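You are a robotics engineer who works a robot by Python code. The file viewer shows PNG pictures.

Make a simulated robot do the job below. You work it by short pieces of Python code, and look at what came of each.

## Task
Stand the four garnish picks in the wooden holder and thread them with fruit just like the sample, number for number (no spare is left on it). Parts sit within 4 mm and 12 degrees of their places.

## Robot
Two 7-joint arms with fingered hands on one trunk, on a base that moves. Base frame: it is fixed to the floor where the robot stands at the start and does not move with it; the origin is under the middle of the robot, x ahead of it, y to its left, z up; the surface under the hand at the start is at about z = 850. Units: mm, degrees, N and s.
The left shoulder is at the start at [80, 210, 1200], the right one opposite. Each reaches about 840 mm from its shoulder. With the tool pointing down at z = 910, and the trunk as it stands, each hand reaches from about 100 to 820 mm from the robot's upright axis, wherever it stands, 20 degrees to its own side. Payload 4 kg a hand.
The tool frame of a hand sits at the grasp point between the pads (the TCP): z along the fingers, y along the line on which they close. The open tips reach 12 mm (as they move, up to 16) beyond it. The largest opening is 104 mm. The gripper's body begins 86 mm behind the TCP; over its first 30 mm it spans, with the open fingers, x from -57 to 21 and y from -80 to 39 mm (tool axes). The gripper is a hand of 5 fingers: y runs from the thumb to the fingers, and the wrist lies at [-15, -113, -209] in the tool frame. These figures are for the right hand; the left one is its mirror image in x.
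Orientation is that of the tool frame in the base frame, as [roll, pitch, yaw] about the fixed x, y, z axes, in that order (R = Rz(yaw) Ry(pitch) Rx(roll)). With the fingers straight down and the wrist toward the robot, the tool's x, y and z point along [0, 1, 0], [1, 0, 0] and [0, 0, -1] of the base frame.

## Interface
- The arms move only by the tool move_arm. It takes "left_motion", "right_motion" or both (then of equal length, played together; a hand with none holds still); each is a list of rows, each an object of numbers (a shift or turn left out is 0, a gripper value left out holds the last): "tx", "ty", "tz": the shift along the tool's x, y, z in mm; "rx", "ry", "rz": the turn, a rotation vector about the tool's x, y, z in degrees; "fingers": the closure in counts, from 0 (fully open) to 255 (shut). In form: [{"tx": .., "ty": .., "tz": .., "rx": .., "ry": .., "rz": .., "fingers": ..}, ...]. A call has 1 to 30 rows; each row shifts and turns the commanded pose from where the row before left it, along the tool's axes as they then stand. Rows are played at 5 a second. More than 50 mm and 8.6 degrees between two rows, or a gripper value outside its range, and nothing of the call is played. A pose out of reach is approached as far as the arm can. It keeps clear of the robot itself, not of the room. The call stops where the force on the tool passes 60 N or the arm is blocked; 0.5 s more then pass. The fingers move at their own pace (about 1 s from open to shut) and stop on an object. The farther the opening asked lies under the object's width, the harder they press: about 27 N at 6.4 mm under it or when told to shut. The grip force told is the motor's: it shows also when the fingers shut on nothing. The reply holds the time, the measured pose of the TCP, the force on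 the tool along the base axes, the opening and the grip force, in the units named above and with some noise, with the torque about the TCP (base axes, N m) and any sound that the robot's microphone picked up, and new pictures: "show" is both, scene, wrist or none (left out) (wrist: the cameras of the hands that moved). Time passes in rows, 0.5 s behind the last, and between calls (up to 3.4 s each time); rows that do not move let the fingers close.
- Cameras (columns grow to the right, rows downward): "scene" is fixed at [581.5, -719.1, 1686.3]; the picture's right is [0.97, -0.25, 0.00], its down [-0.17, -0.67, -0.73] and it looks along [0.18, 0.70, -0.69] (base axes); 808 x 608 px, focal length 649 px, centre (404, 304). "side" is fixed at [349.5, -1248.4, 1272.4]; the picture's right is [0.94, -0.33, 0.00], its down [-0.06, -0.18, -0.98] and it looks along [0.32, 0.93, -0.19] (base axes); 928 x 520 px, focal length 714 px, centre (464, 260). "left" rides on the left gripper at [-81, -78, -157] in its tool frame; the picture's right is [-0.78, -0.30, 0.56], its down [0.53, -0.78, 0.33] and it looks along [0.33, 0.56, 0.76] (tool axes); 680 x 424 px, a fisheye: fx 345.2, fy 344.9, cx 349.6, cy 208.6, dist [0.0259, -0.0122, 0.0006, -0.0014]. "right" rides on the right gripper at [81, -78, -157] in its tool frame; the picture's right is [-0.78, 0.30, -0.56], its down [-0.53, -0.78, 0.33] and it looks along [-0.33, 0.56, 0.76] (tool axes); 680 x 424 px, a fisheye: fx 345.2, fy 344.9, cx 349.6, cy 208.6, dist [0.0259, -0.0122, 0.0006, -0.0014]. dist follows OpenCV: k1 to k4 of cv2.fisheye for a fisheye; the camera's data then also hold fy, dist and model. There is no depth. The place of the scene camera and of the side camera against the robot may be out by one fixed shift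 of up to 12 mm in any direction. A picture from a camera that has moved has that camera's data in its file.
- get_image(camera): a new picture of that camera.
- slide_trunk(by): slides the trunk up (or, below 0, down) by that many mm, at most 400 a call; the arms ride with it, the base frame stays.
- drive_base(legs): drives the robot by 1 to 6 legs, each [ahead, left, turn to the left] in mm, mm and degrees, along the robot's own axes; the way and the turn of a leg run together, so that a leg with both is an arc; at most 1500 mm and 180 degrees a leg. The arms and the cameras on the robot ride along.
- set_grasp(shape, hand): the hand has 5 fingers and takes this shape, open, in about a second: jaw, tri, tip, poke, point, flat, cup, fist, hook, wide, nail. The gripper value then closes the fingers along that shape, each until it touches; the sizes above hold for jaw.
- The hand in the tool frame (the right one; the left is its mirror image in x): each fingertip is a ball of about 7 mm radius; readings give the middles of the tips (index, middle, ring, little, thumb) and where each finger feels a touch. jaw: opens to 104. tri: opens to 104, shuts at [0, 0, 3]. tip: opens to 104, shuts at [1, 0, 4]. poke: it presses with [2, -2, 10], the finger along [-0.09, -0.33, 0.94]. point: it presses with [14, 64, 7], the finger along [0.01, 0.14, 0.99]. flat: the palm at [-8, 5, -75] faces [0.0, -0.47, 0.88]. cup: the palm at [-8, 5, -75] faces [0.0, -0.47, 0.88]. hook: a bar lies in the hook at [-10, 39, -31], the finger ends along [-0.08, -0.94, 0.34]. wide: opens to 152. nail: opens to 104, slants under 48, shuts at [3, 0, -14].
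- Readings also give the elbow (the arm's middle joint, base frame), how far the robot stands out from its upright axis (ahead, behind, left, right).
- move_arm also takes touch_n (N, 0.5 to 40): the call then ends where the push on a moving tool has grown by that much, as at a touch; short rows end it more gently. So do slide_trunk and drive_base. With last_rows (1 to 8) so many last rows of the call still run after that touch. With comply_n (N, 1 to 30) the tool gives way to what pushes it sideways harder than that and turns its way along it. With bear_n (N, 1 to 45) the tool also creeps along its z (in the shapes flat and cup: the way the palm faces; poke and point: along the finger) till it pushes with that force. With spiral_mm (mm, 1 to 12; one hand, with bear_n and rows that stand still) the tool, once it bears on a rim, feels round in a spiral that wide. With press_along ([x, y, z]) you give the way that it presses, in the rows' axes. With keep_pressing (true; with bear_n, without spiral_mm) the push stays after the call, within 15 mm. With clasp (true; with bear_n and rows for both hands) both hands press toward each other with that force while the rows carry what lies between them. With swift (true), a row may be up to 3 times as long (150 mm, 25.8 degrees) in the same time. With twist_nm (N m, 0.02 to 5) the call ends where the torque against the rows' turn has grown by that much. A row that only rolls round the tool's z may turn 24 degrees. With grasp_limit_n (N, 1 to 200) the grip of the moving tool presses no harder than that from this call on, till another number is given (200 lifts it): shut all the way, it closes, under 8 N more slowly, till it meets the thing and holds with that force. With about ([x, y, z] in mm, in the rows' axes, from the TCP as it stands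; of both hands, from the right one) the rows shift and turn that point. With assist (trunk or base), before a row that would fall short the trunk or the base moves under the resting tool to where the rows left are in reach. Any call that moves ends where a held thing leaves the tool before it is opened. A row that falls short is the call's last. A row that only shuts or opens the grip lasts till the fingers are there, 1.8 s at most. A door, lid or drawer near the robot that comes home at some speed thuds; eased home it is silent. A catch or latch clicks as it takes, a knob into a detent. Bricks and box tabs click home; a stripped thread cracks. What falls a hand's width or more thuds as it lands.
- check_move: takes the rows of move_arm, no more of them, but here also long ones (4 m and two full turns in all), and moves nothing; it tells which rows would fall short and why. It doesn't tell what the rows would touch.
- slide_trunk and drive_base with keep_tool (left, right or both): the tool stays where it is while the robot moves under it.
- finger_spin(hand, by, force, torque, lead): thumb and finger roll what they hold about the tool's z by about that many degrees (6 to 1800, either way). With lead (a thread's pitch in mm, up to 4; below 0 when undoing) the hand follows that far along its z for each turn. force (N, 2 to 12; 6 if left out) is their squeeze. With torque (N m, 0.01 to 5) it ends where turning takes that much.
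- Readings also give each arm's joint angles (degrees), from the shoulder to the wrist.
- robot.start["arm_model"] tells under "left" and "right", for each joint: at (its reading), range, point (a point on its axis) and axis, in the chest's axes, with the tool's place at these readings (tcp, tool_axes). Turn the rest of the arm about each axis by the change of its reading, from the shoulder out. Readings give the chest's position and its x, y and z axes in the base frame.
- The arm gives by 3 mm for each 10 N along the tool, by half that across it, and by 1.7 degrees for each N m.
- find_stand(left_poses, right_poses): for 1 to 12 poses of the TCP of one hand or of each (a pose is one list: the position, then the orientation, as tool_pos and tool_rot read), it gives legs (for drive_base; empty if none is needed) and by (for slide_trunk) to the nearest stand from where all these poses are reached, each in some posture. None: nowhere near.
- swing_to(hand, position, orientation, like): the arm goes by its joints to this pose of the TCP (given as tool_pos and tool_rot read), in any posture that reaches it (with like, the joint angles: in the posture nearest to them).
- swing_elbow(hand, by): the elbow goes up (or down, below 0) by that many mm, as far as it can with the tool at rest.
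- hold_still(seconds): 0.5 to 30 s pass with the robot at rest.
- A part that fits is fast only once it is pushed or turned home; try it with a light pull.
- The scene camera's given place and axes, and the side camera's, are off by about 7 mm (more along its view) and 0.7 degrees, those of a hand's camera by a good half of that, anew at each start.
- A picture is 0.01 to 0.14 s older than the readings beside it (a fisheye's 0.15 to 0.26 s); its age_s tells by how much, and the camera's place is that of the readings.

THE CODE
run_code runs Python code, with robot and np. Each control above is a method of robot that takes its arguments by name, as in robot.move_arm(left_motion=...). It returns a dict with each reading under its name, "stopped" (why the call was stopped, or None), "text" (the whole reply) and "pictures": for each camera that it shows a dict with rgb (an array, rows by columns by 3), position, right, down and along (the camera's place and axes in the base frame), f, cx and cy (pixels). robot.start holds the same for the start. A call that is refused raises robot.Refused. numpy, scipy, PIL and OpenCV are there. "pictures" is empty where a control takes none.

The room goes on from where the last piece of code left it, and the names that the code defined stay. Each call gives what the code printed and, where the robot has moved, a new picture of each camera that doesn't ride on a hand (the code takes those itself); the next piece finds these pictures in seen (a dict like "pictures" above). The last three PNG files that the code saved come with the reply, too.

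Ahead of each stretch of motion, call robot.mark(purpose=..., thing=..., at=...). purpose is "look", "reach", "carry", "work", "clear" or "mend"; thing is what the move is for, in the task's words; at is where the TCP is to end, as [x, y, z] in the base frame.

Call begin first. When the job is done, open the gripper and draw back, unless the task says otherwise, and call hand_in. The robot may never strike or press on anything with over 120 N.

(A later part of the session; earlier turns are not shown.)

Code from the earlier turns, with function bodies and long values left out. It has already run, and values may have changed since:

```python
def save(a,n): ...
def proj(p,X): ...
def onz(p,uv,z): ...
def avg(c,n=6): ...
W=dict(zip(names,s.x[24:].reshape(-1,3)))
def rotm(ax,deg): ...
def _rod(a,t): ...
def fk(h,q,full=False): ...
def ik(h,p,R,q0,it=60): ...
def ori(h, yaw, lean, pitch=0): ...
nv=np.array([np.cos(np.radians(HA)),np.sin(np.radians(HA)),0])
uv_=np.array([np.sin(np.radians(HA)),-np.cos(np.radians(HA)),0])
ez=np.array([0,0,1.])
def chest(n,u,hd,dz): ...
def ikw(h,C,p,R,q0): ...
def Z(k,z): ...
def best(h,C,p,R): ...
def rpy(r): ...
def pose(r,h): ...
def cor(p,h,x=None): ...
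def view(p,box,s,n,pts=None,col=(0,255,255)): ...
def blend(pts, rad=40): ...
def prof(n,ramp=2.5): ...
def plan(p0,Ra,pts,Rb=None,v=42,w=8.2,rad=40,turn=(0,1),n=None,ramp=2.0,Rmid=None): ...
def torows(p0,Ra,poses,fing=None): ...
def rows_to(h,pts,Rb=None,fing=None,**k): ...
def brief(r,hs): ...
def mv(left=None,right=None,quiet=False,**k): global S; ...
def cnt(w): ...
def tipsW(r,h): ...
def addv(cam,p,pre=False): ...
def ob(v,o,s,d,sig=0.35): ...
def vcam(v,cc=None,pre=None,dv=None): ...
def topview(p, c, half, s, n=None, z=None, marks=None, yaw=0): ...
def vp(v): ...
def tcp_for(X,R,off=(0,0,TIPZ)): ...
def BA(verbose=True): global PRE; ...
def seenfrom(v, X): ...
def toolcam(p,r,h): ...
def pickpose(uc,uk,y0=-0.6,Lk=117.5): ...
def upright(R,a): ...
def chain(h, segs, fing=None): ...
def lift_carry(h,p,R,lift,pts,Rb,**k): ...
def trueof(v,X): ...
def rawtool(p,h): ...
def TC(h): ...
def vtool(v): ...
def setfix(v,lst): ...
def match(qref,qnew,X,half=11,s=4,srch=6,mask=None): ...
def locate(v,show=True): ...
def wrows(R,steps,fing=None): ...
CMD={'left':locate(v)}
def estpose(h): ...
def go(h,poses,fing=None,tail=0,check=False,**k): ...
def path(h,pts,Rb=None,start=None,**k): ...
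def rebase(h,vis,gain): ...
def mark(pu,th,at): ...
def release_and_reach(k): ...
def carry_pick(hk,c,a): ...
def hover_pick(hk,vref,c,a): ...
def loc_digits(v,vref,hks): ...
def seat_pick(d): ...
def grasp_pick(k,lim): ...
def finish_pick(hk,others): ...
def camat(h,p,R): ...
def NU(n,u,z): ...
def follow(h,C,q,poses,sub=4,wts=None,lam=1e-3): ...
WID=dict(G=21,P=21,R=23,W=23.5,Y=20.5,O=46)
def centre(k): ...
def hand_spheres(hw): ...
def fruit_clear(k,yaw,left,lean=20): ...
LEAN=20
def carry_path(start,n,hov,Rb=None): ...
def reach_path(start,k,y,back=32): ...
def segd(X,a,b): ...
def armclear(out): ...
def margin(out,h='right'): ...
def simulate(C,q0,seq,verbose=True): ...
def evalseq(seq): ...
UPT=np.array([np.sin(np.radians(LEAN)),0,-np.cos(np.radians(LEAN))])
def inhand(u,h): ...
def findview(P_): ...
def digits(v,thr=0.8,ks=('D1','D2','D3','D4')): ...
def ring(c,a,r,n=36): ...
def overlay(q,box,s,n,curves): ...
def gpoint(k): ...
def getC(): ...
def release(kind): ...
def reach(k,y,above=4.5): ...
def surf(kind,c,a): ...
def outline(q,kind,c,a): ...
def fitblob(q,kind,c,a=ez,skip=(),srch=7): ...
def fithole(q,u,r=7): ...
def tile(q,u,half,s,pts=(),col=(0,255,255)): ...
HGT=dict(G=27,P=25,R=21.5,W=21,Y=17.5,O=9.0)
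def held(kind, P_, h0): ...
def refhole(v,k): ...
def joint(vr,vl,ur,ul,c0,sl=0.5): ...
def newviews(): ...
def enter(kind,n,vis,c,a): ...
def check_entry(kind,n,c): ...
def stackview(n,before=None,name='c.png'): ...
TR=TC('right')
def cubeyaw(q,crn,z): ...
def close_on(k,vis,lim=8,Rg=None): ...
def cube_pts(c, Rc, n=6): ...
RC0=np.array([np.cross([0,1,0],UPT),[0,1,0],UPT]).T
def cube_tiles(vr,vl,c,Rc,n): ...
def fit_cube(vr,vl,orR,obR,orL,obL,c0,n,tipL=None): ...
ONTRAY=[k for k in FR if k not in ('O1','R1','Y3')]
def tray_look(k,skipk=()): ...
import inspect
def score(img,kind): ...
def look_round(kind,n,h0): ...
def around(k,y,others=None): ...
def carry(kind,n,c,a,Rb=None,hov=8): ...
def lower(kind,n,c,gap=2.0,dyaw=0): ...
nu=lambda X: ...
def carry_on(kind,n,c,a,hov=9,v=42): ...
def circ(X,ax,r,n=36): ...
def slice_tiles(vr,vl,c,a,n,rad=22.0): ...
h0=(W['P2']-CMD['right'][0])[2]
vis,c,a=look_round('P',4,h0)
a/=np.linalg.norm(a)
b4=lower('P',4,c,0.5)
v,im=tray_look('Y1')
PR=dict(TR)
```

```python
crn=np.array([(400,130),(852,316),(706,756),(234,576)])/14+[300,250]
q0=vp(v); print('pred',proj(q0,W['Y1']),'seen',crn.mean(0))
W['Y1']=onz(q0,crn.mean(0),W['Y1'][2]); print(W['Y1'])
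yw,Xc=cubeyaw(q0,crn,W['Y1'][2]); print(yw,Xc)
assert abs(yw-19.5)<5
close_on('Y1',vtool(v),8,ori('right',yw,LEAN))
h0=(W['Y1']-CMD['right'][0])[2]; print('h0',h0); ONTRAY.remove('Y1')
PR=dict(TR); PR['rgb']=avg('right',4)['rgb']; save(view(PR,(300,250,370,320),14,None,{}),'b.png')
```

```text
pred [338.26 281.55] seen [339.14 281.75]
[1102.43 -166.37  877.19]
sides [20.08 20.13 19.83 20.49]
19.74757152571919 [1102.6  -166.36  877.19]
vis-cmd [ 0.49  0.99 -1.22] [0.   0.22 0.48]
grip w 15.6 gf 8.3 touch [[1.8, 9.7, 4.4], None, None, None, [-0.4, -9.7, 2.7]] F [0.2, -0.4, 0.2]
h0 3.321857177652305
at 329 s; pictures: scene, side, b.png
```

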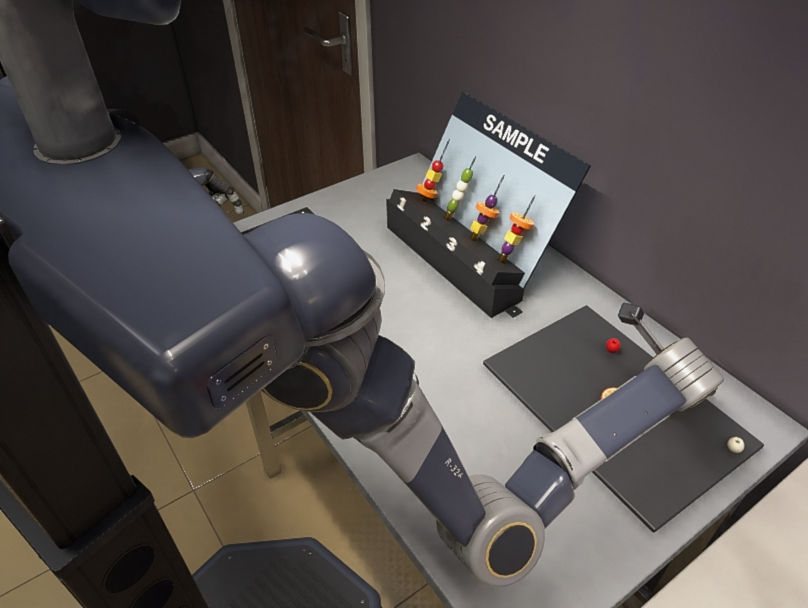

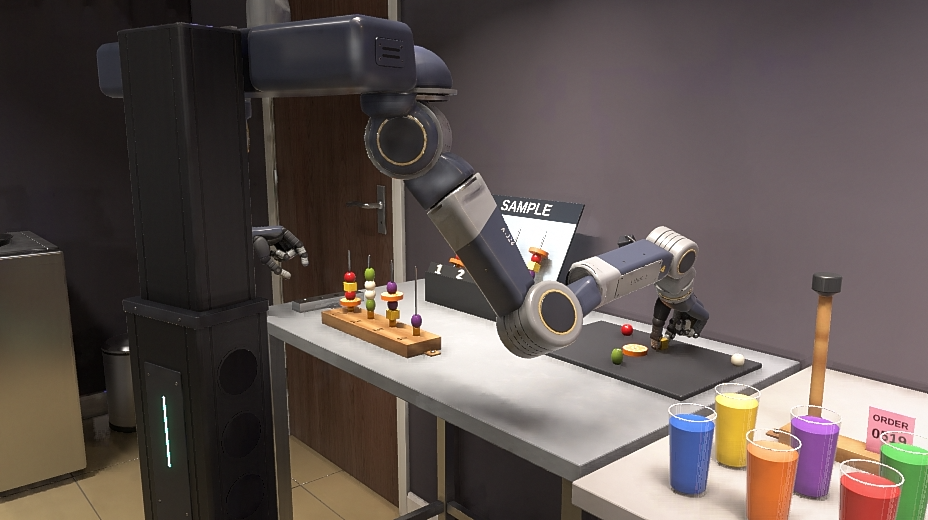

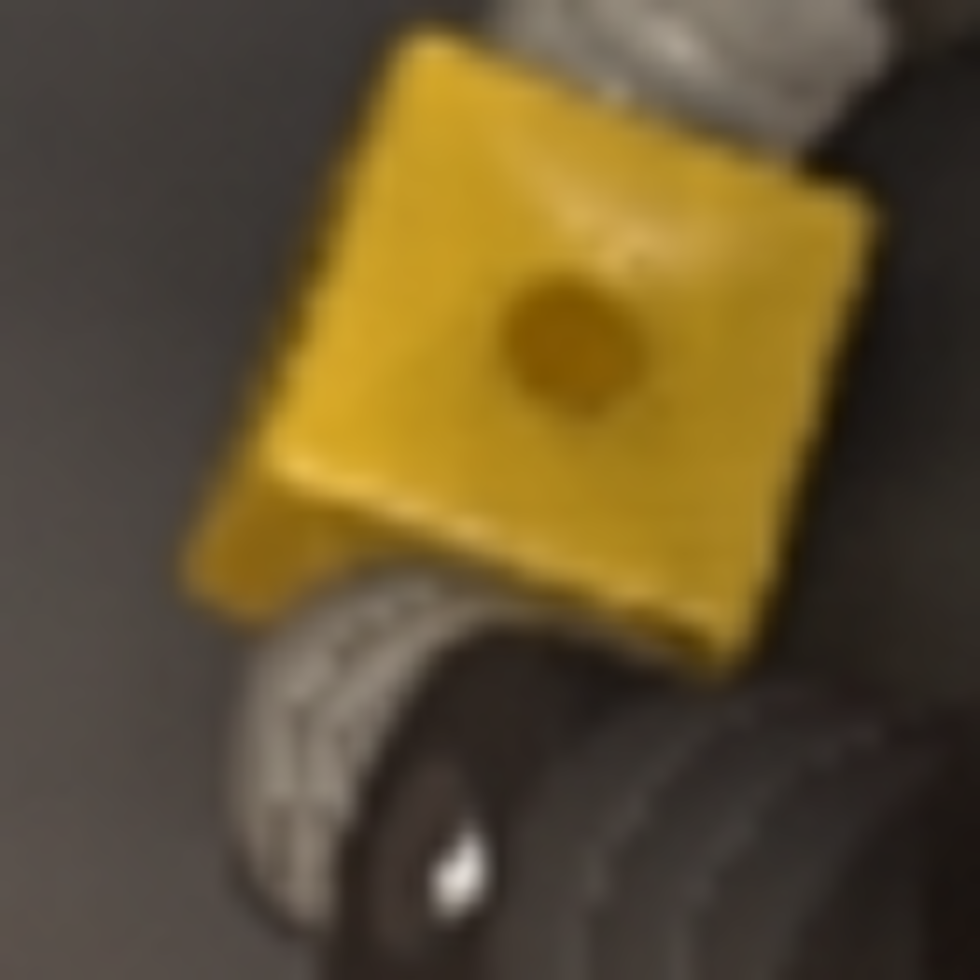

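```python
crn=np.array([(406,22),(886,200),(750,656),(260,474)])/14+[300,250]
c=inhand(crn.mean(0),h0-0.8)-UPT*HGT['Y']/2; a=UPT; print(c)
carry('Y',4,c,a)
vr,vl=newviews(); cube_tiles(vr,vl,c,RC0,4)
```

```text
[-0.85  0.56  5.84]
rows 19 arm clear 183 margin 17
at [689.6, 17.5, 1029.4] w 15.0 gf 7.6 q [32.9, 48.4, -60.1, 107.7, 80.7, -92.8, -7.3]
{'D1': 0.76, 'D2': 0.9, 'D3': 0.95, 'D4': 0.93} {'D1': 0.94, 'D2': 0.9, 'D3': 0.79, 'D4': 0.73}
bottom-tip [0.27 1.47 9.03]
at 334 s; pictures: scene, side, a.png
```

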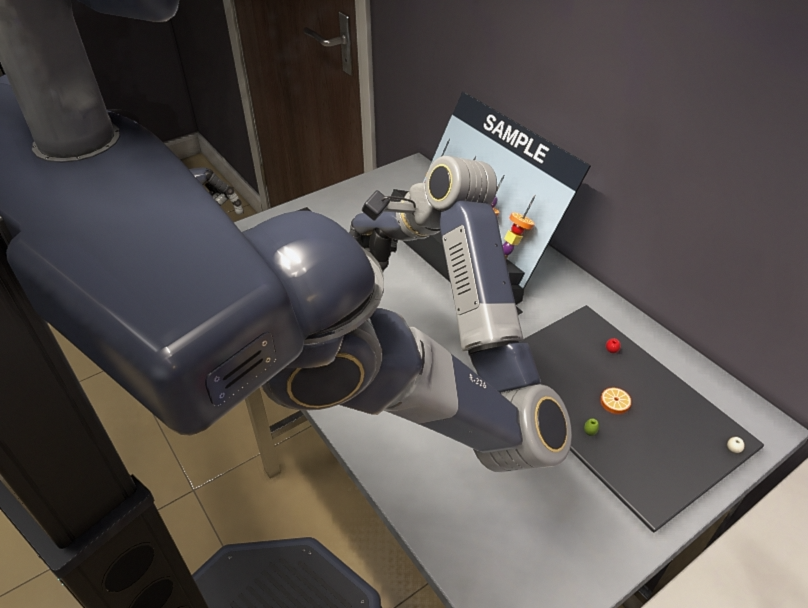

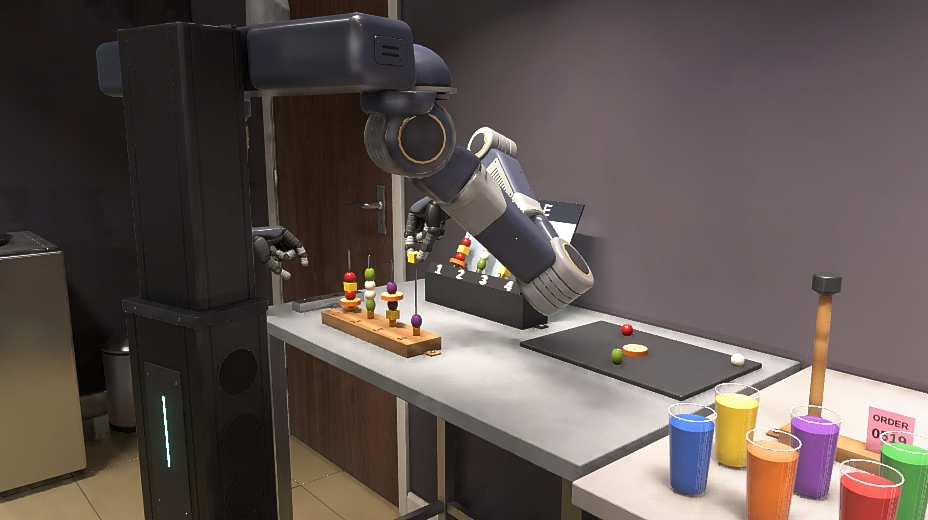

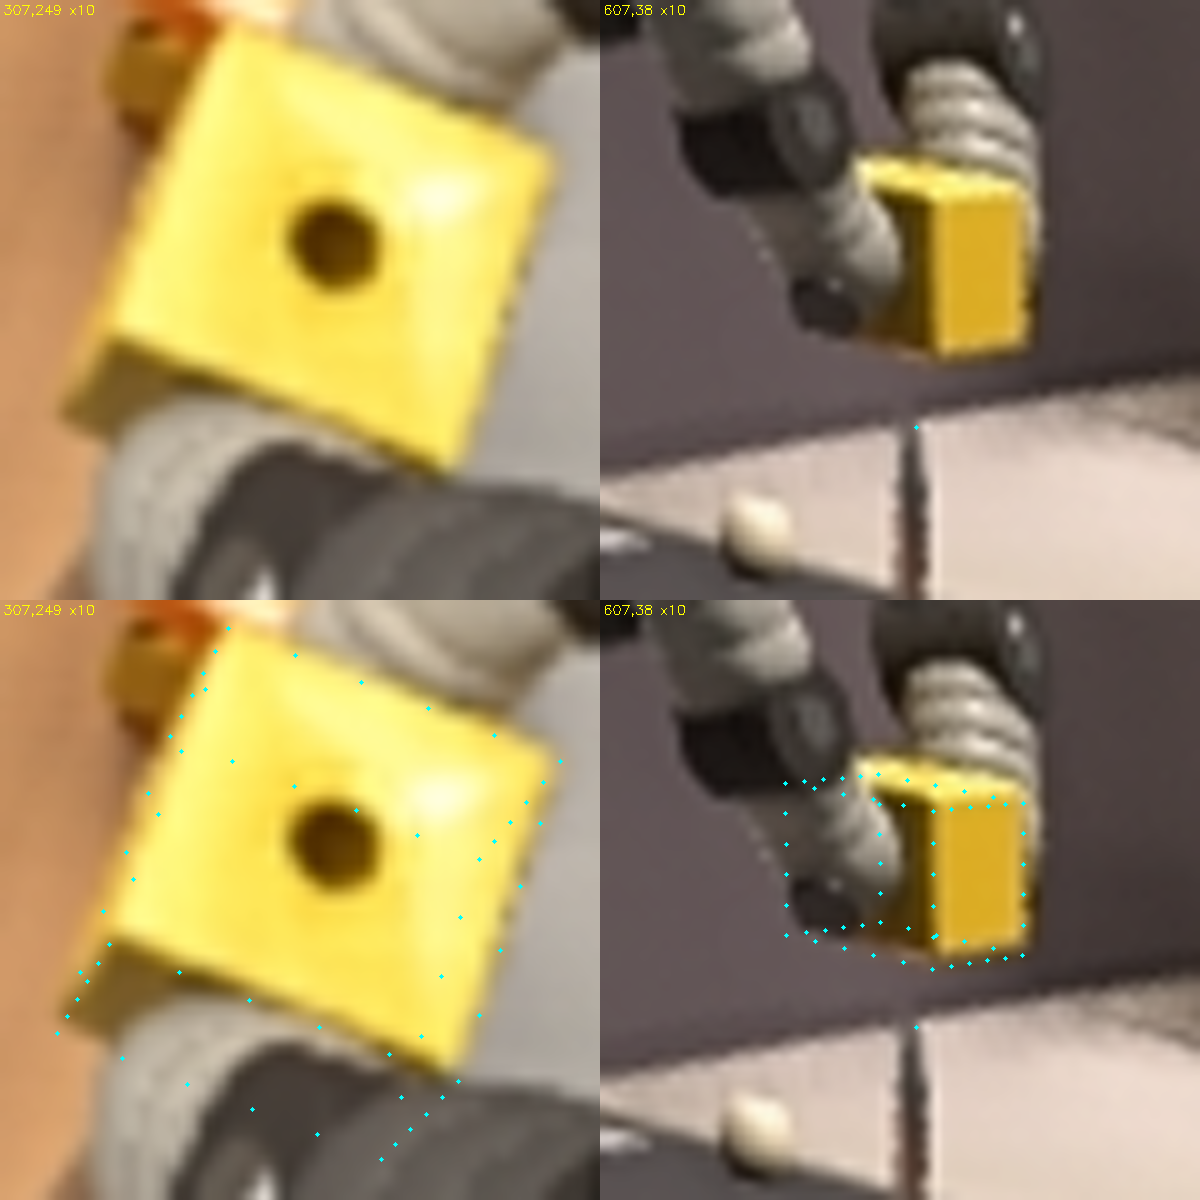

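```python
obR=dict(A=(226,16),B=(560,152),C=(454,476),D=(112,334),d=(56,414),H=(334,246))
obL=dict(A=(937,200),a=(937,360),D=(1026,188),d=(1028,344))
vis,c,a,Rc=fit_cube(vr,vl,(307,249),obR,(607,38),obL,c,4); print(c,a,np.degrees(np.arccos(a@UPT)))
cube_tiles(vr,vl,c,Rc,4)
```

```text
res 1.0 size [19.84 16.59] rot [ 0.28  1.43 -0.08] yaw vs holder -0.28890737897549457 bottom-tip [-0.54  1.43 10.17]
[0.02 0.74 5.01] [ 0.32 -0.01 -0.95] 1.4423589811625206
bottom-tip [-0.54  1.43 10.16]
at 334 s; pictures: a.png
```

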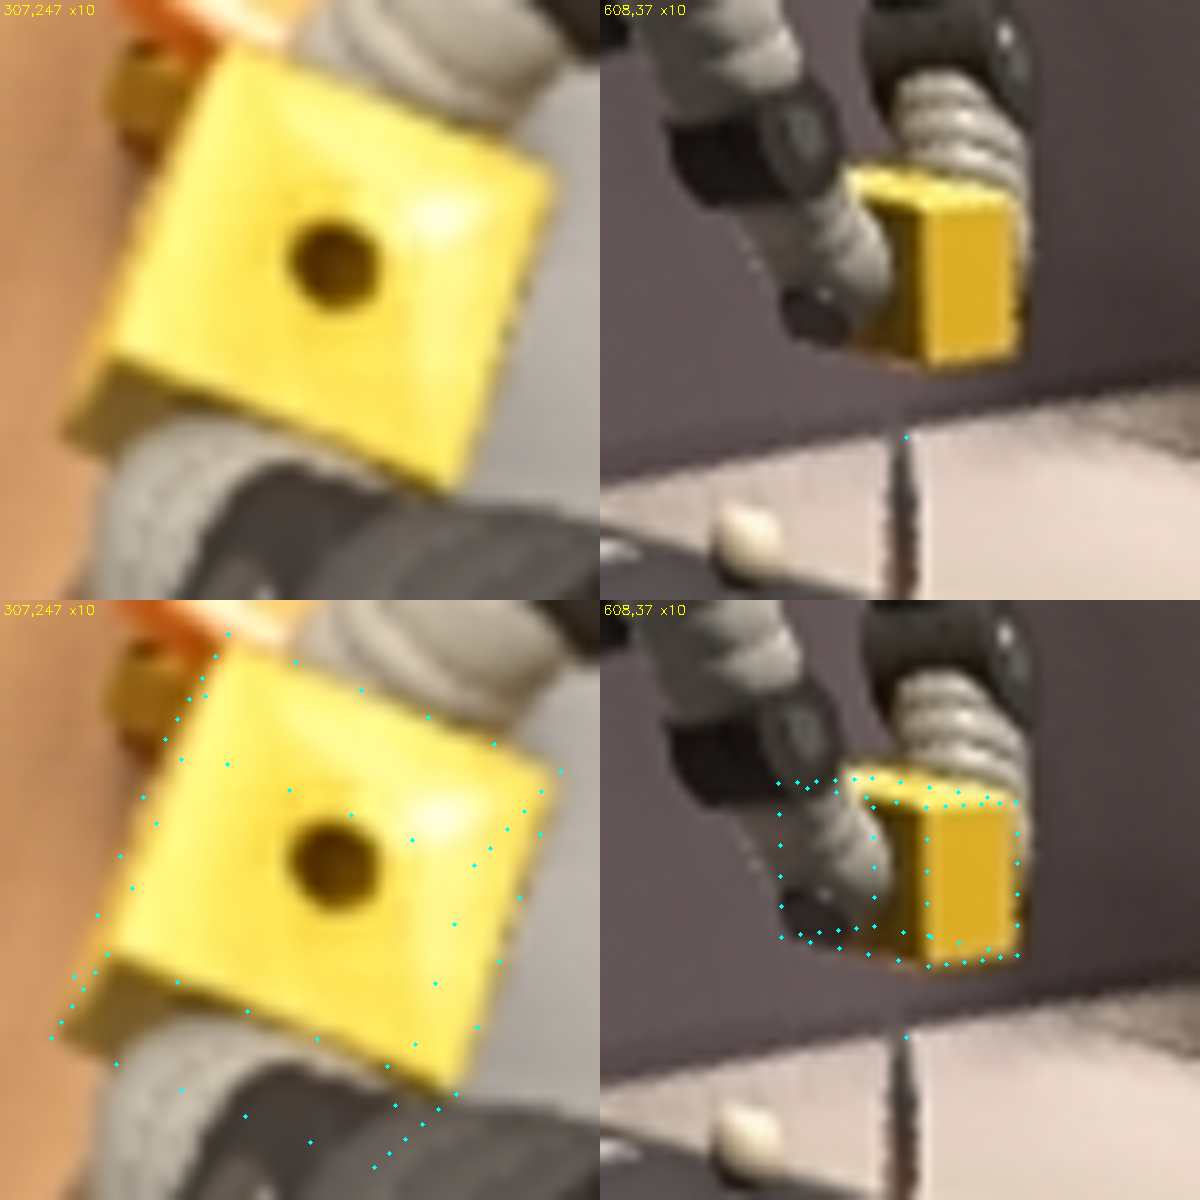

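```python
ql=vp(vl); uK=proj(ql,W['K4']); dK=onz(ql,uK,W['K4'][2])
dirl=np.cross(ez,W['K4']-ql['position']); dirl/=np.linalg.norm(dirl); print('left dir',dirl@nv,dirl@uv_,proj(ql,W['K4']+dirl)-uK)
W['K4']=W['K4']+dirl*0.5
enter('Y',4,vis,c,a)
d=check_entry('Y',4,c)
```

```text
left dir 0.8488378270411876 -0.5286533300604421 [-0.85 -0.11]
vis-cmd [0.18 1.37 1.09] [ 0.19 -0.23 -0.25]
entered: F [-0.2, -0.1, 1.3] w 15.0 gf 7.7
at 336 s; pictures: scene, side, b.png
```

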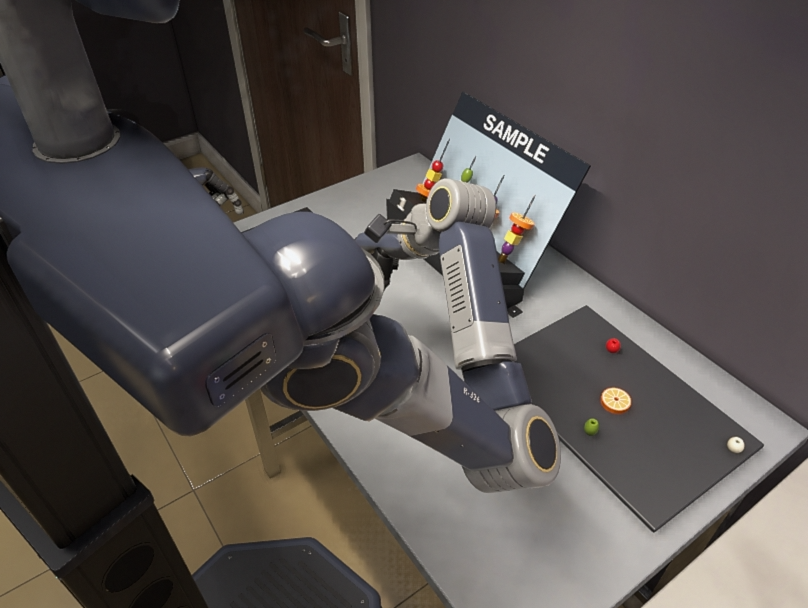

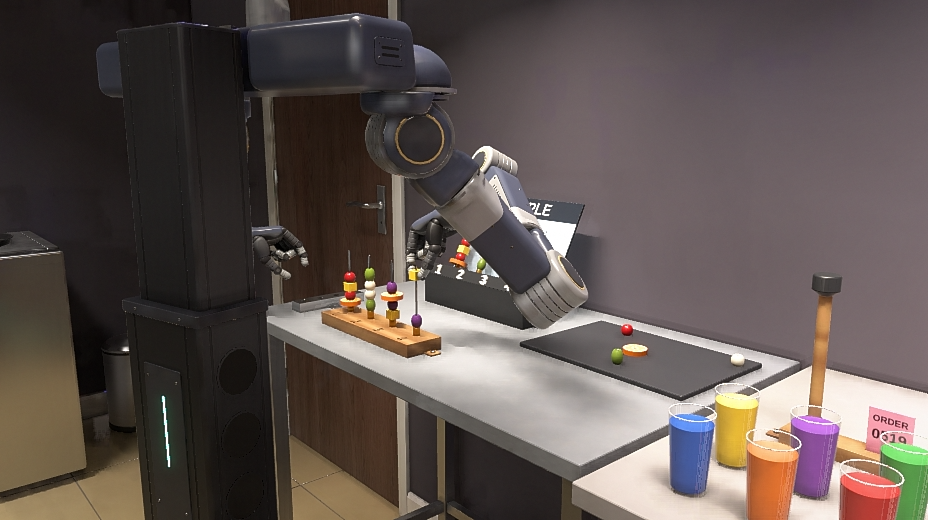

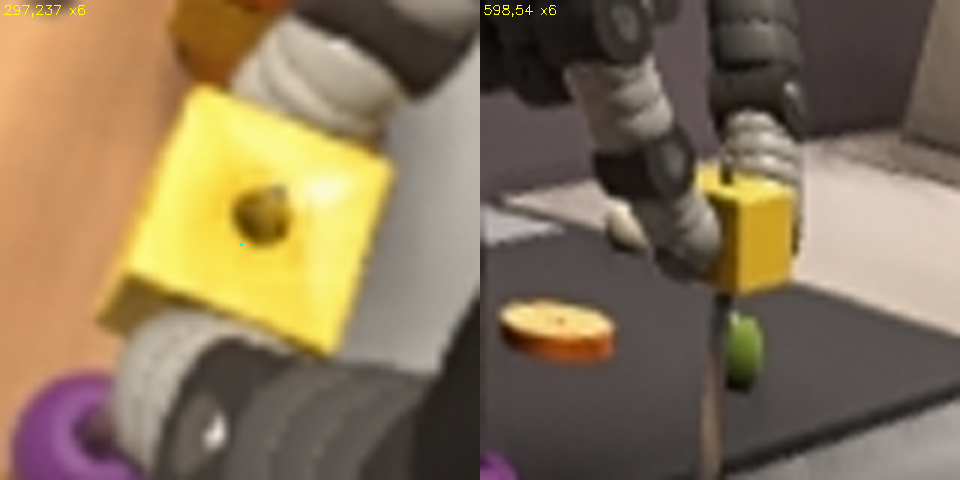

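```python
b4=lower('Y',4,c,0.3)
release('Y')
g,Rg=reach('R2',45)
stackview(4,b4)
v,im=tray_look('R2'); save(im,'a.png')
```

```text
lowered: F [-0.5, -0.2, 0.6] gf 8.1 [690.1, 16.0, 928.1]
released: w 31.9 gf 0.2
rows 16 arm clear 188 margin 27 elbow z 1005
at [1093.1, -71.0, 877.2] q [48.1, 49.7, -49.4, 54.3, 65.8, -62.4, -18.7] F [0.3, 0.3, -0.1] w 33.9
dv [-0.59 -0.1  -0.23 -0.01  0.03  0.  ] {'R2': 0.0}
{'R2': [-0.24, 0.1]}
target in tool [0.23 1.76 2.67]
at 343 s; pictures: scene, side, c.png, a.png
```

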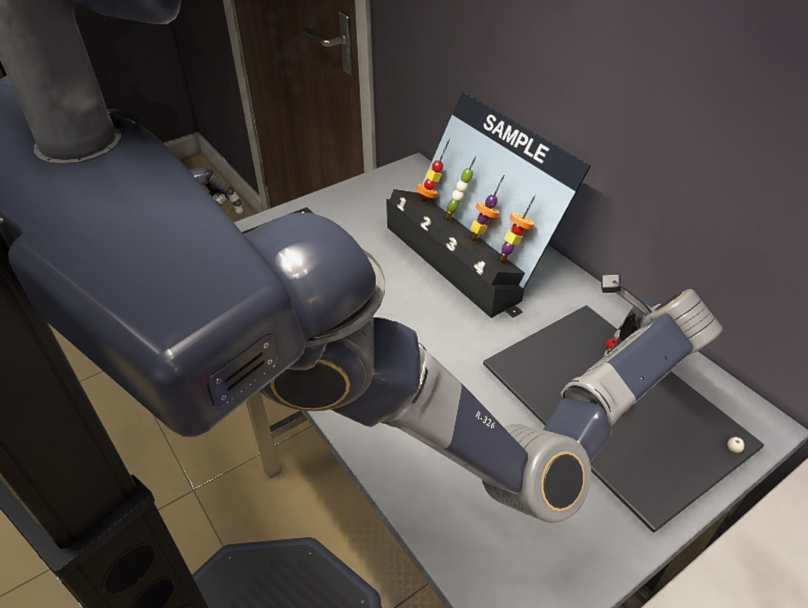

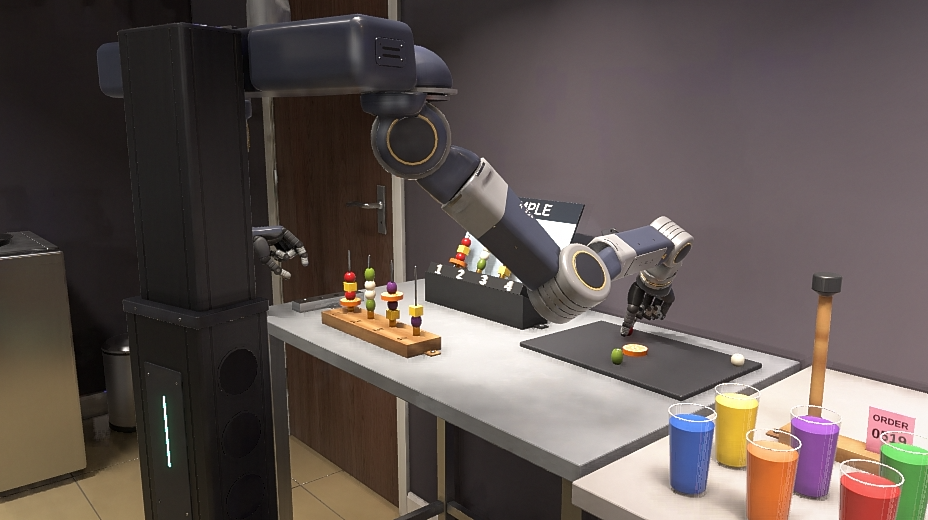

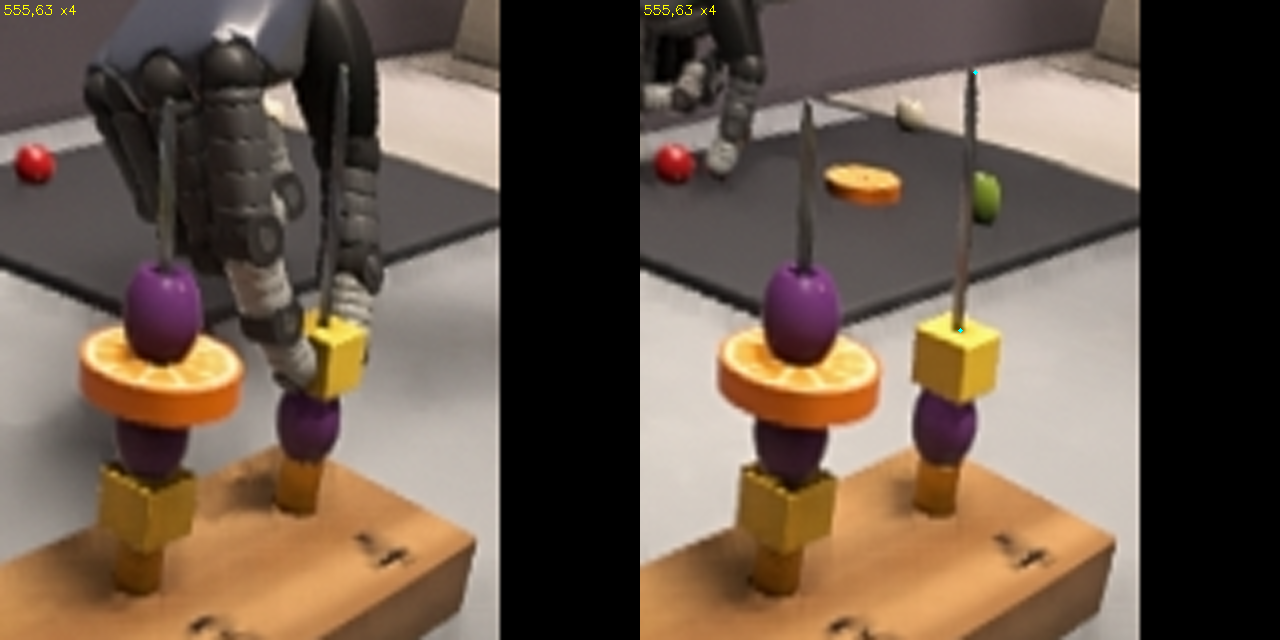

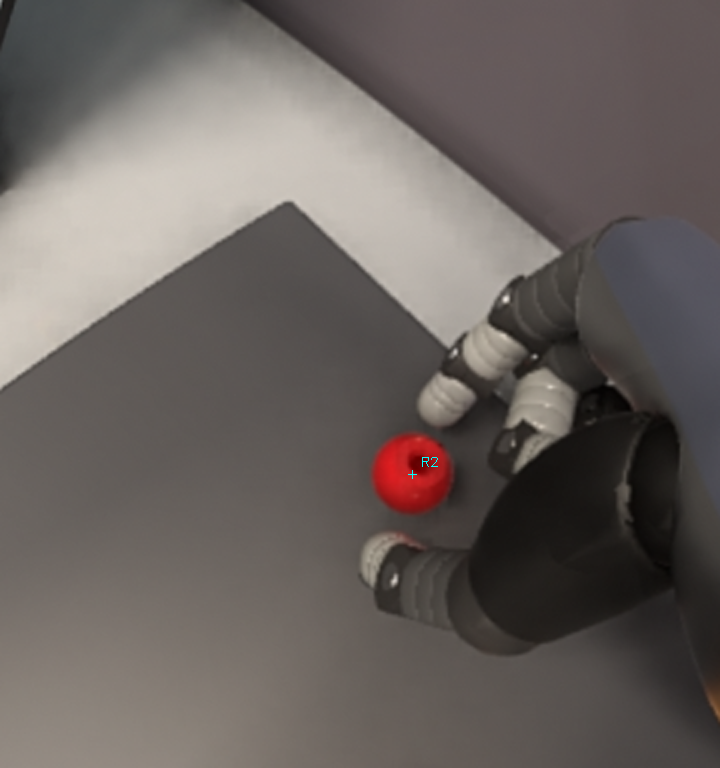

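```python
close_on('R2',vtool(v))
h0=(W['R2']-CMD['right'][0])[2]; print('h0',h0)
c,a,t1=held('R',avg('right',4),h0); ONTRAY.remove('R2'); save(t1,'a.png')
```

```text
vis-cmd [-0.42 -2.03 -2.07] [-0.15  0.23  0.01]
grip w 17.8 gf 7.7 touch [[1.3, 10.2, 3.1], None, None, None, [0.6, -11.6, 3.5]] F [0.3, 0.3, -0.2]
h0 -3.2689764538548616
held c [-0.75 -0.8   3.21] tilt 3.7 a [ 0.3   0.04 -0.95] ds -0.25 res 0.11
at 345 s; pictures: scene, side, a.png
```

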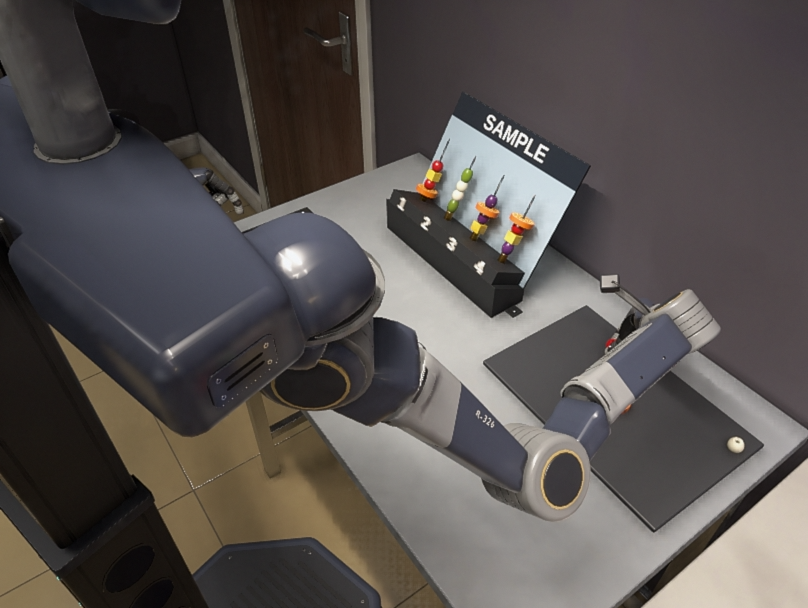

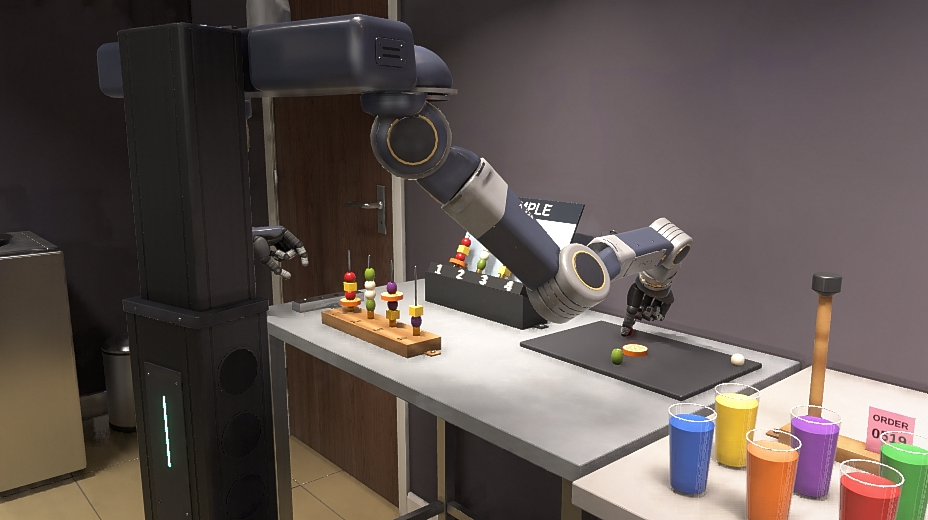

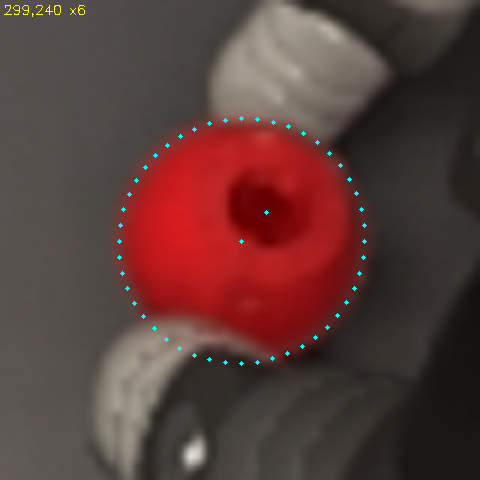

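```python
carry('R',4,c,a)
vis,c,a=look_round('R',4,h0)
```

```text
rows 16 arm clear 193 margin 19
at [687.7, 19.2, 1028.5] w 15.1 gf 8.2 q [33.1, 48.7, -60.8, 107.7, 81.0, -92.1, -7.2]
{'D1': 0.76, 'D2': 0.9, 'D3': 0.95, 'D4': 0.93} {'D1': 0.94, 'D2': 0.9, 'D3': 0.79, 'D4': 0.73}
held c [-0.73  0.53  3.21] tilt 3.5 a [ 0.3  -0.05 -0.95] ds -0.88 res 0.4
joint max res 1.1 dvR [-0.17  0.71 -1.13]
bottom-tip [-1.77  2.17  8.26] c [-0.8   0.59  3.36] left ds/res -0.1 0.11
at 349 s; pictures: scene, side, a.png
```

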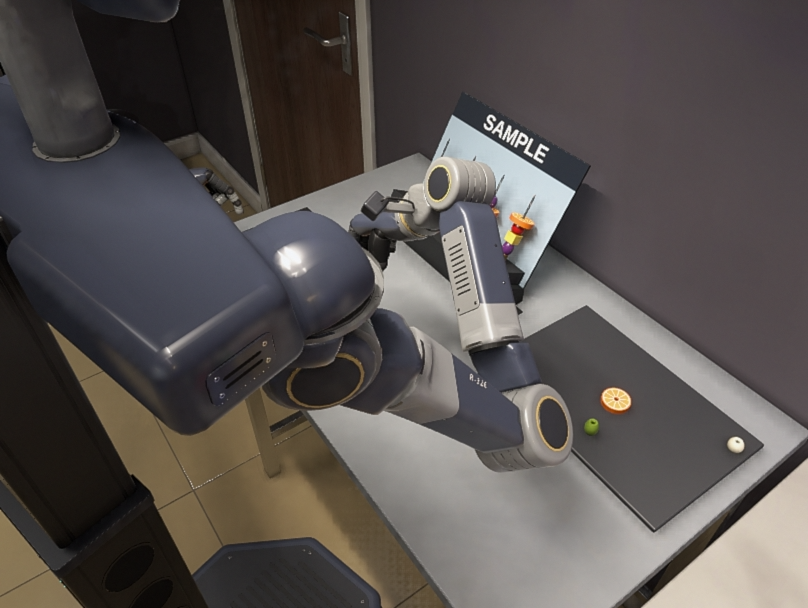

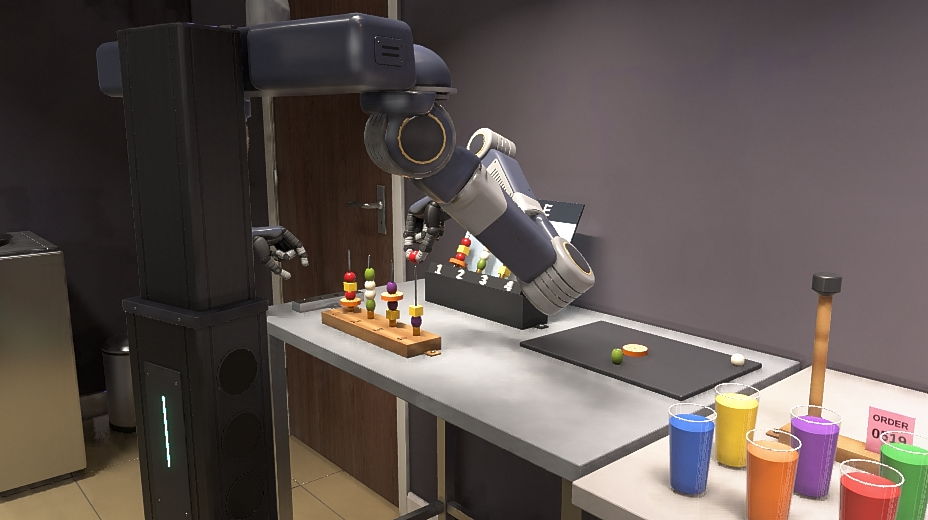

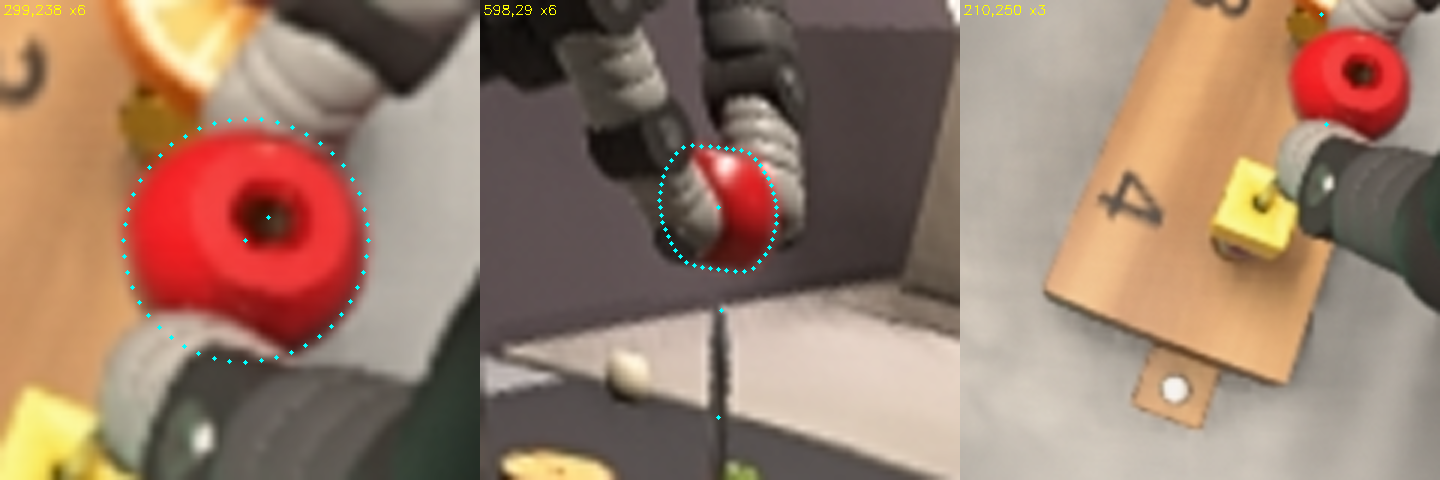

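```python
a=a+UPT*0.5; a/=np.linalg.norm(a)
enter('R',4,vis,c,a)
d=check_entry('R',4,c)
```

```text
vis-cmd [-0.99 -0.08  0.42] [ 0.2  -0.04 -0.12]
entered: F [-0.1, -0.1, 0.6] w 15.1 gf 7.8
moved in hand px 0.4 0.21
at 351 s; pictures: scene, side, b.png
```

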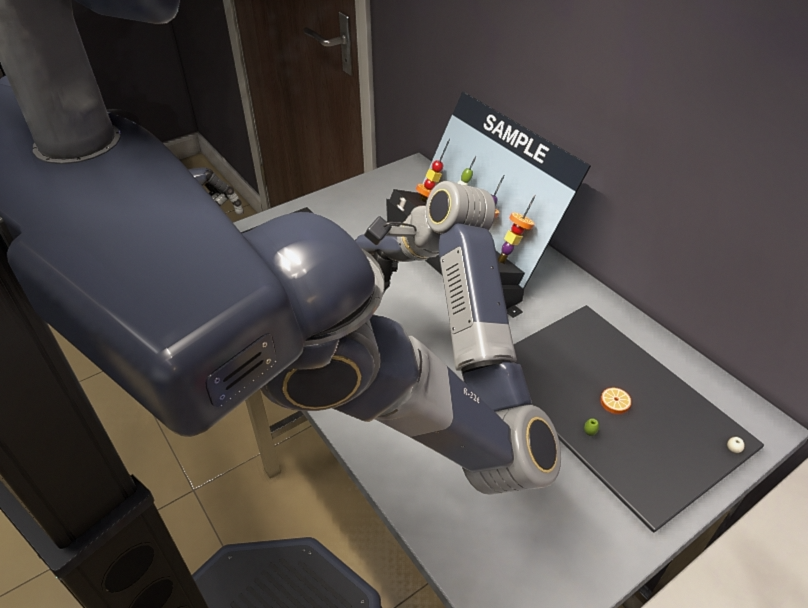

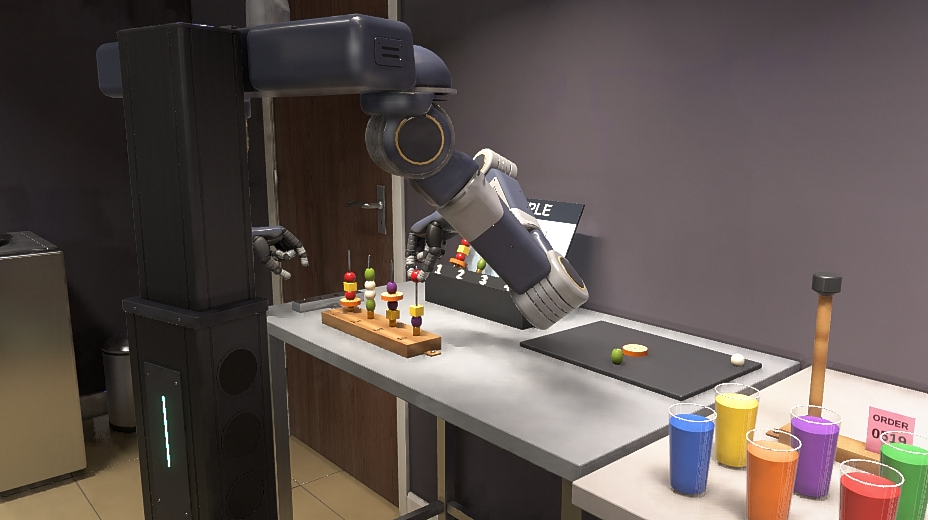

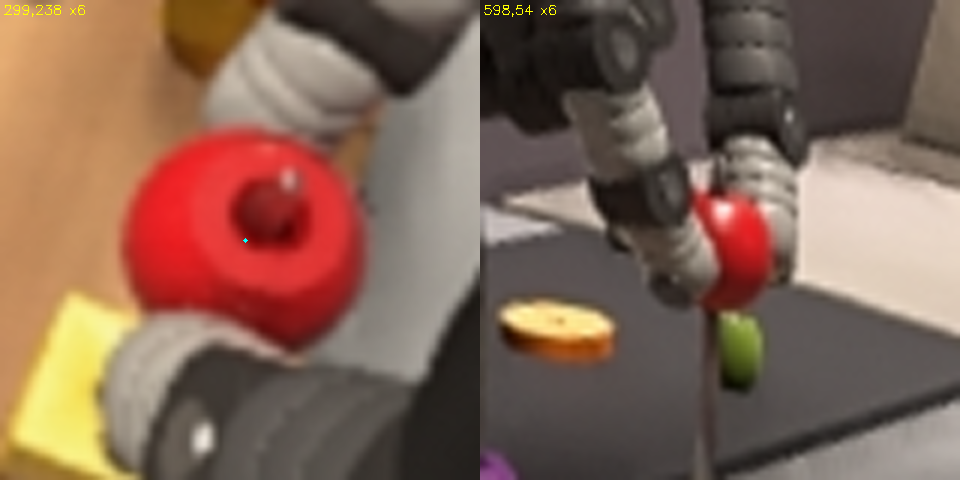

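```python
exec(inspect.getsource(reach).replace("1.5 if k[0]=='O'","0.4 if k[0]=='O'"))
b4=lower('R',4,c,1.3)
release('R')
g,Rg=reach('O2',50,6)
stackview(4,b4)
v,im=tray_look('O2'); save(im,'a.png')
PR=dict(TR); PR['rgb']=v['img']; save(view(PR,(275,220,405,350),7,None,{}),'b.png')
```

```text
lowered: F [-0.1, 0.3, 0.0] gf 7.8 [691.0, 17.7, 947.7]
released: w 36.1 gf 0.0
rows 15 arm clear 200 margin 24 elbow z 1013
at [1046.6, -170.8, 877.5] q [66.5, 43.3, -52.5, 66.9, 68.3, -73.8, -29.6] F [-0.6, 0.4, 1.4] w 58.2
dv [ 0.73  0.22  0.75  0.02 -0.05 -0.  ] {'G3': 0.0, 'O2': 0.7}
{}
target in tool [-1.89 -0.43  5.9 ]
at 358 s; pictures: scene, side, c.png, a.png, b.png
```

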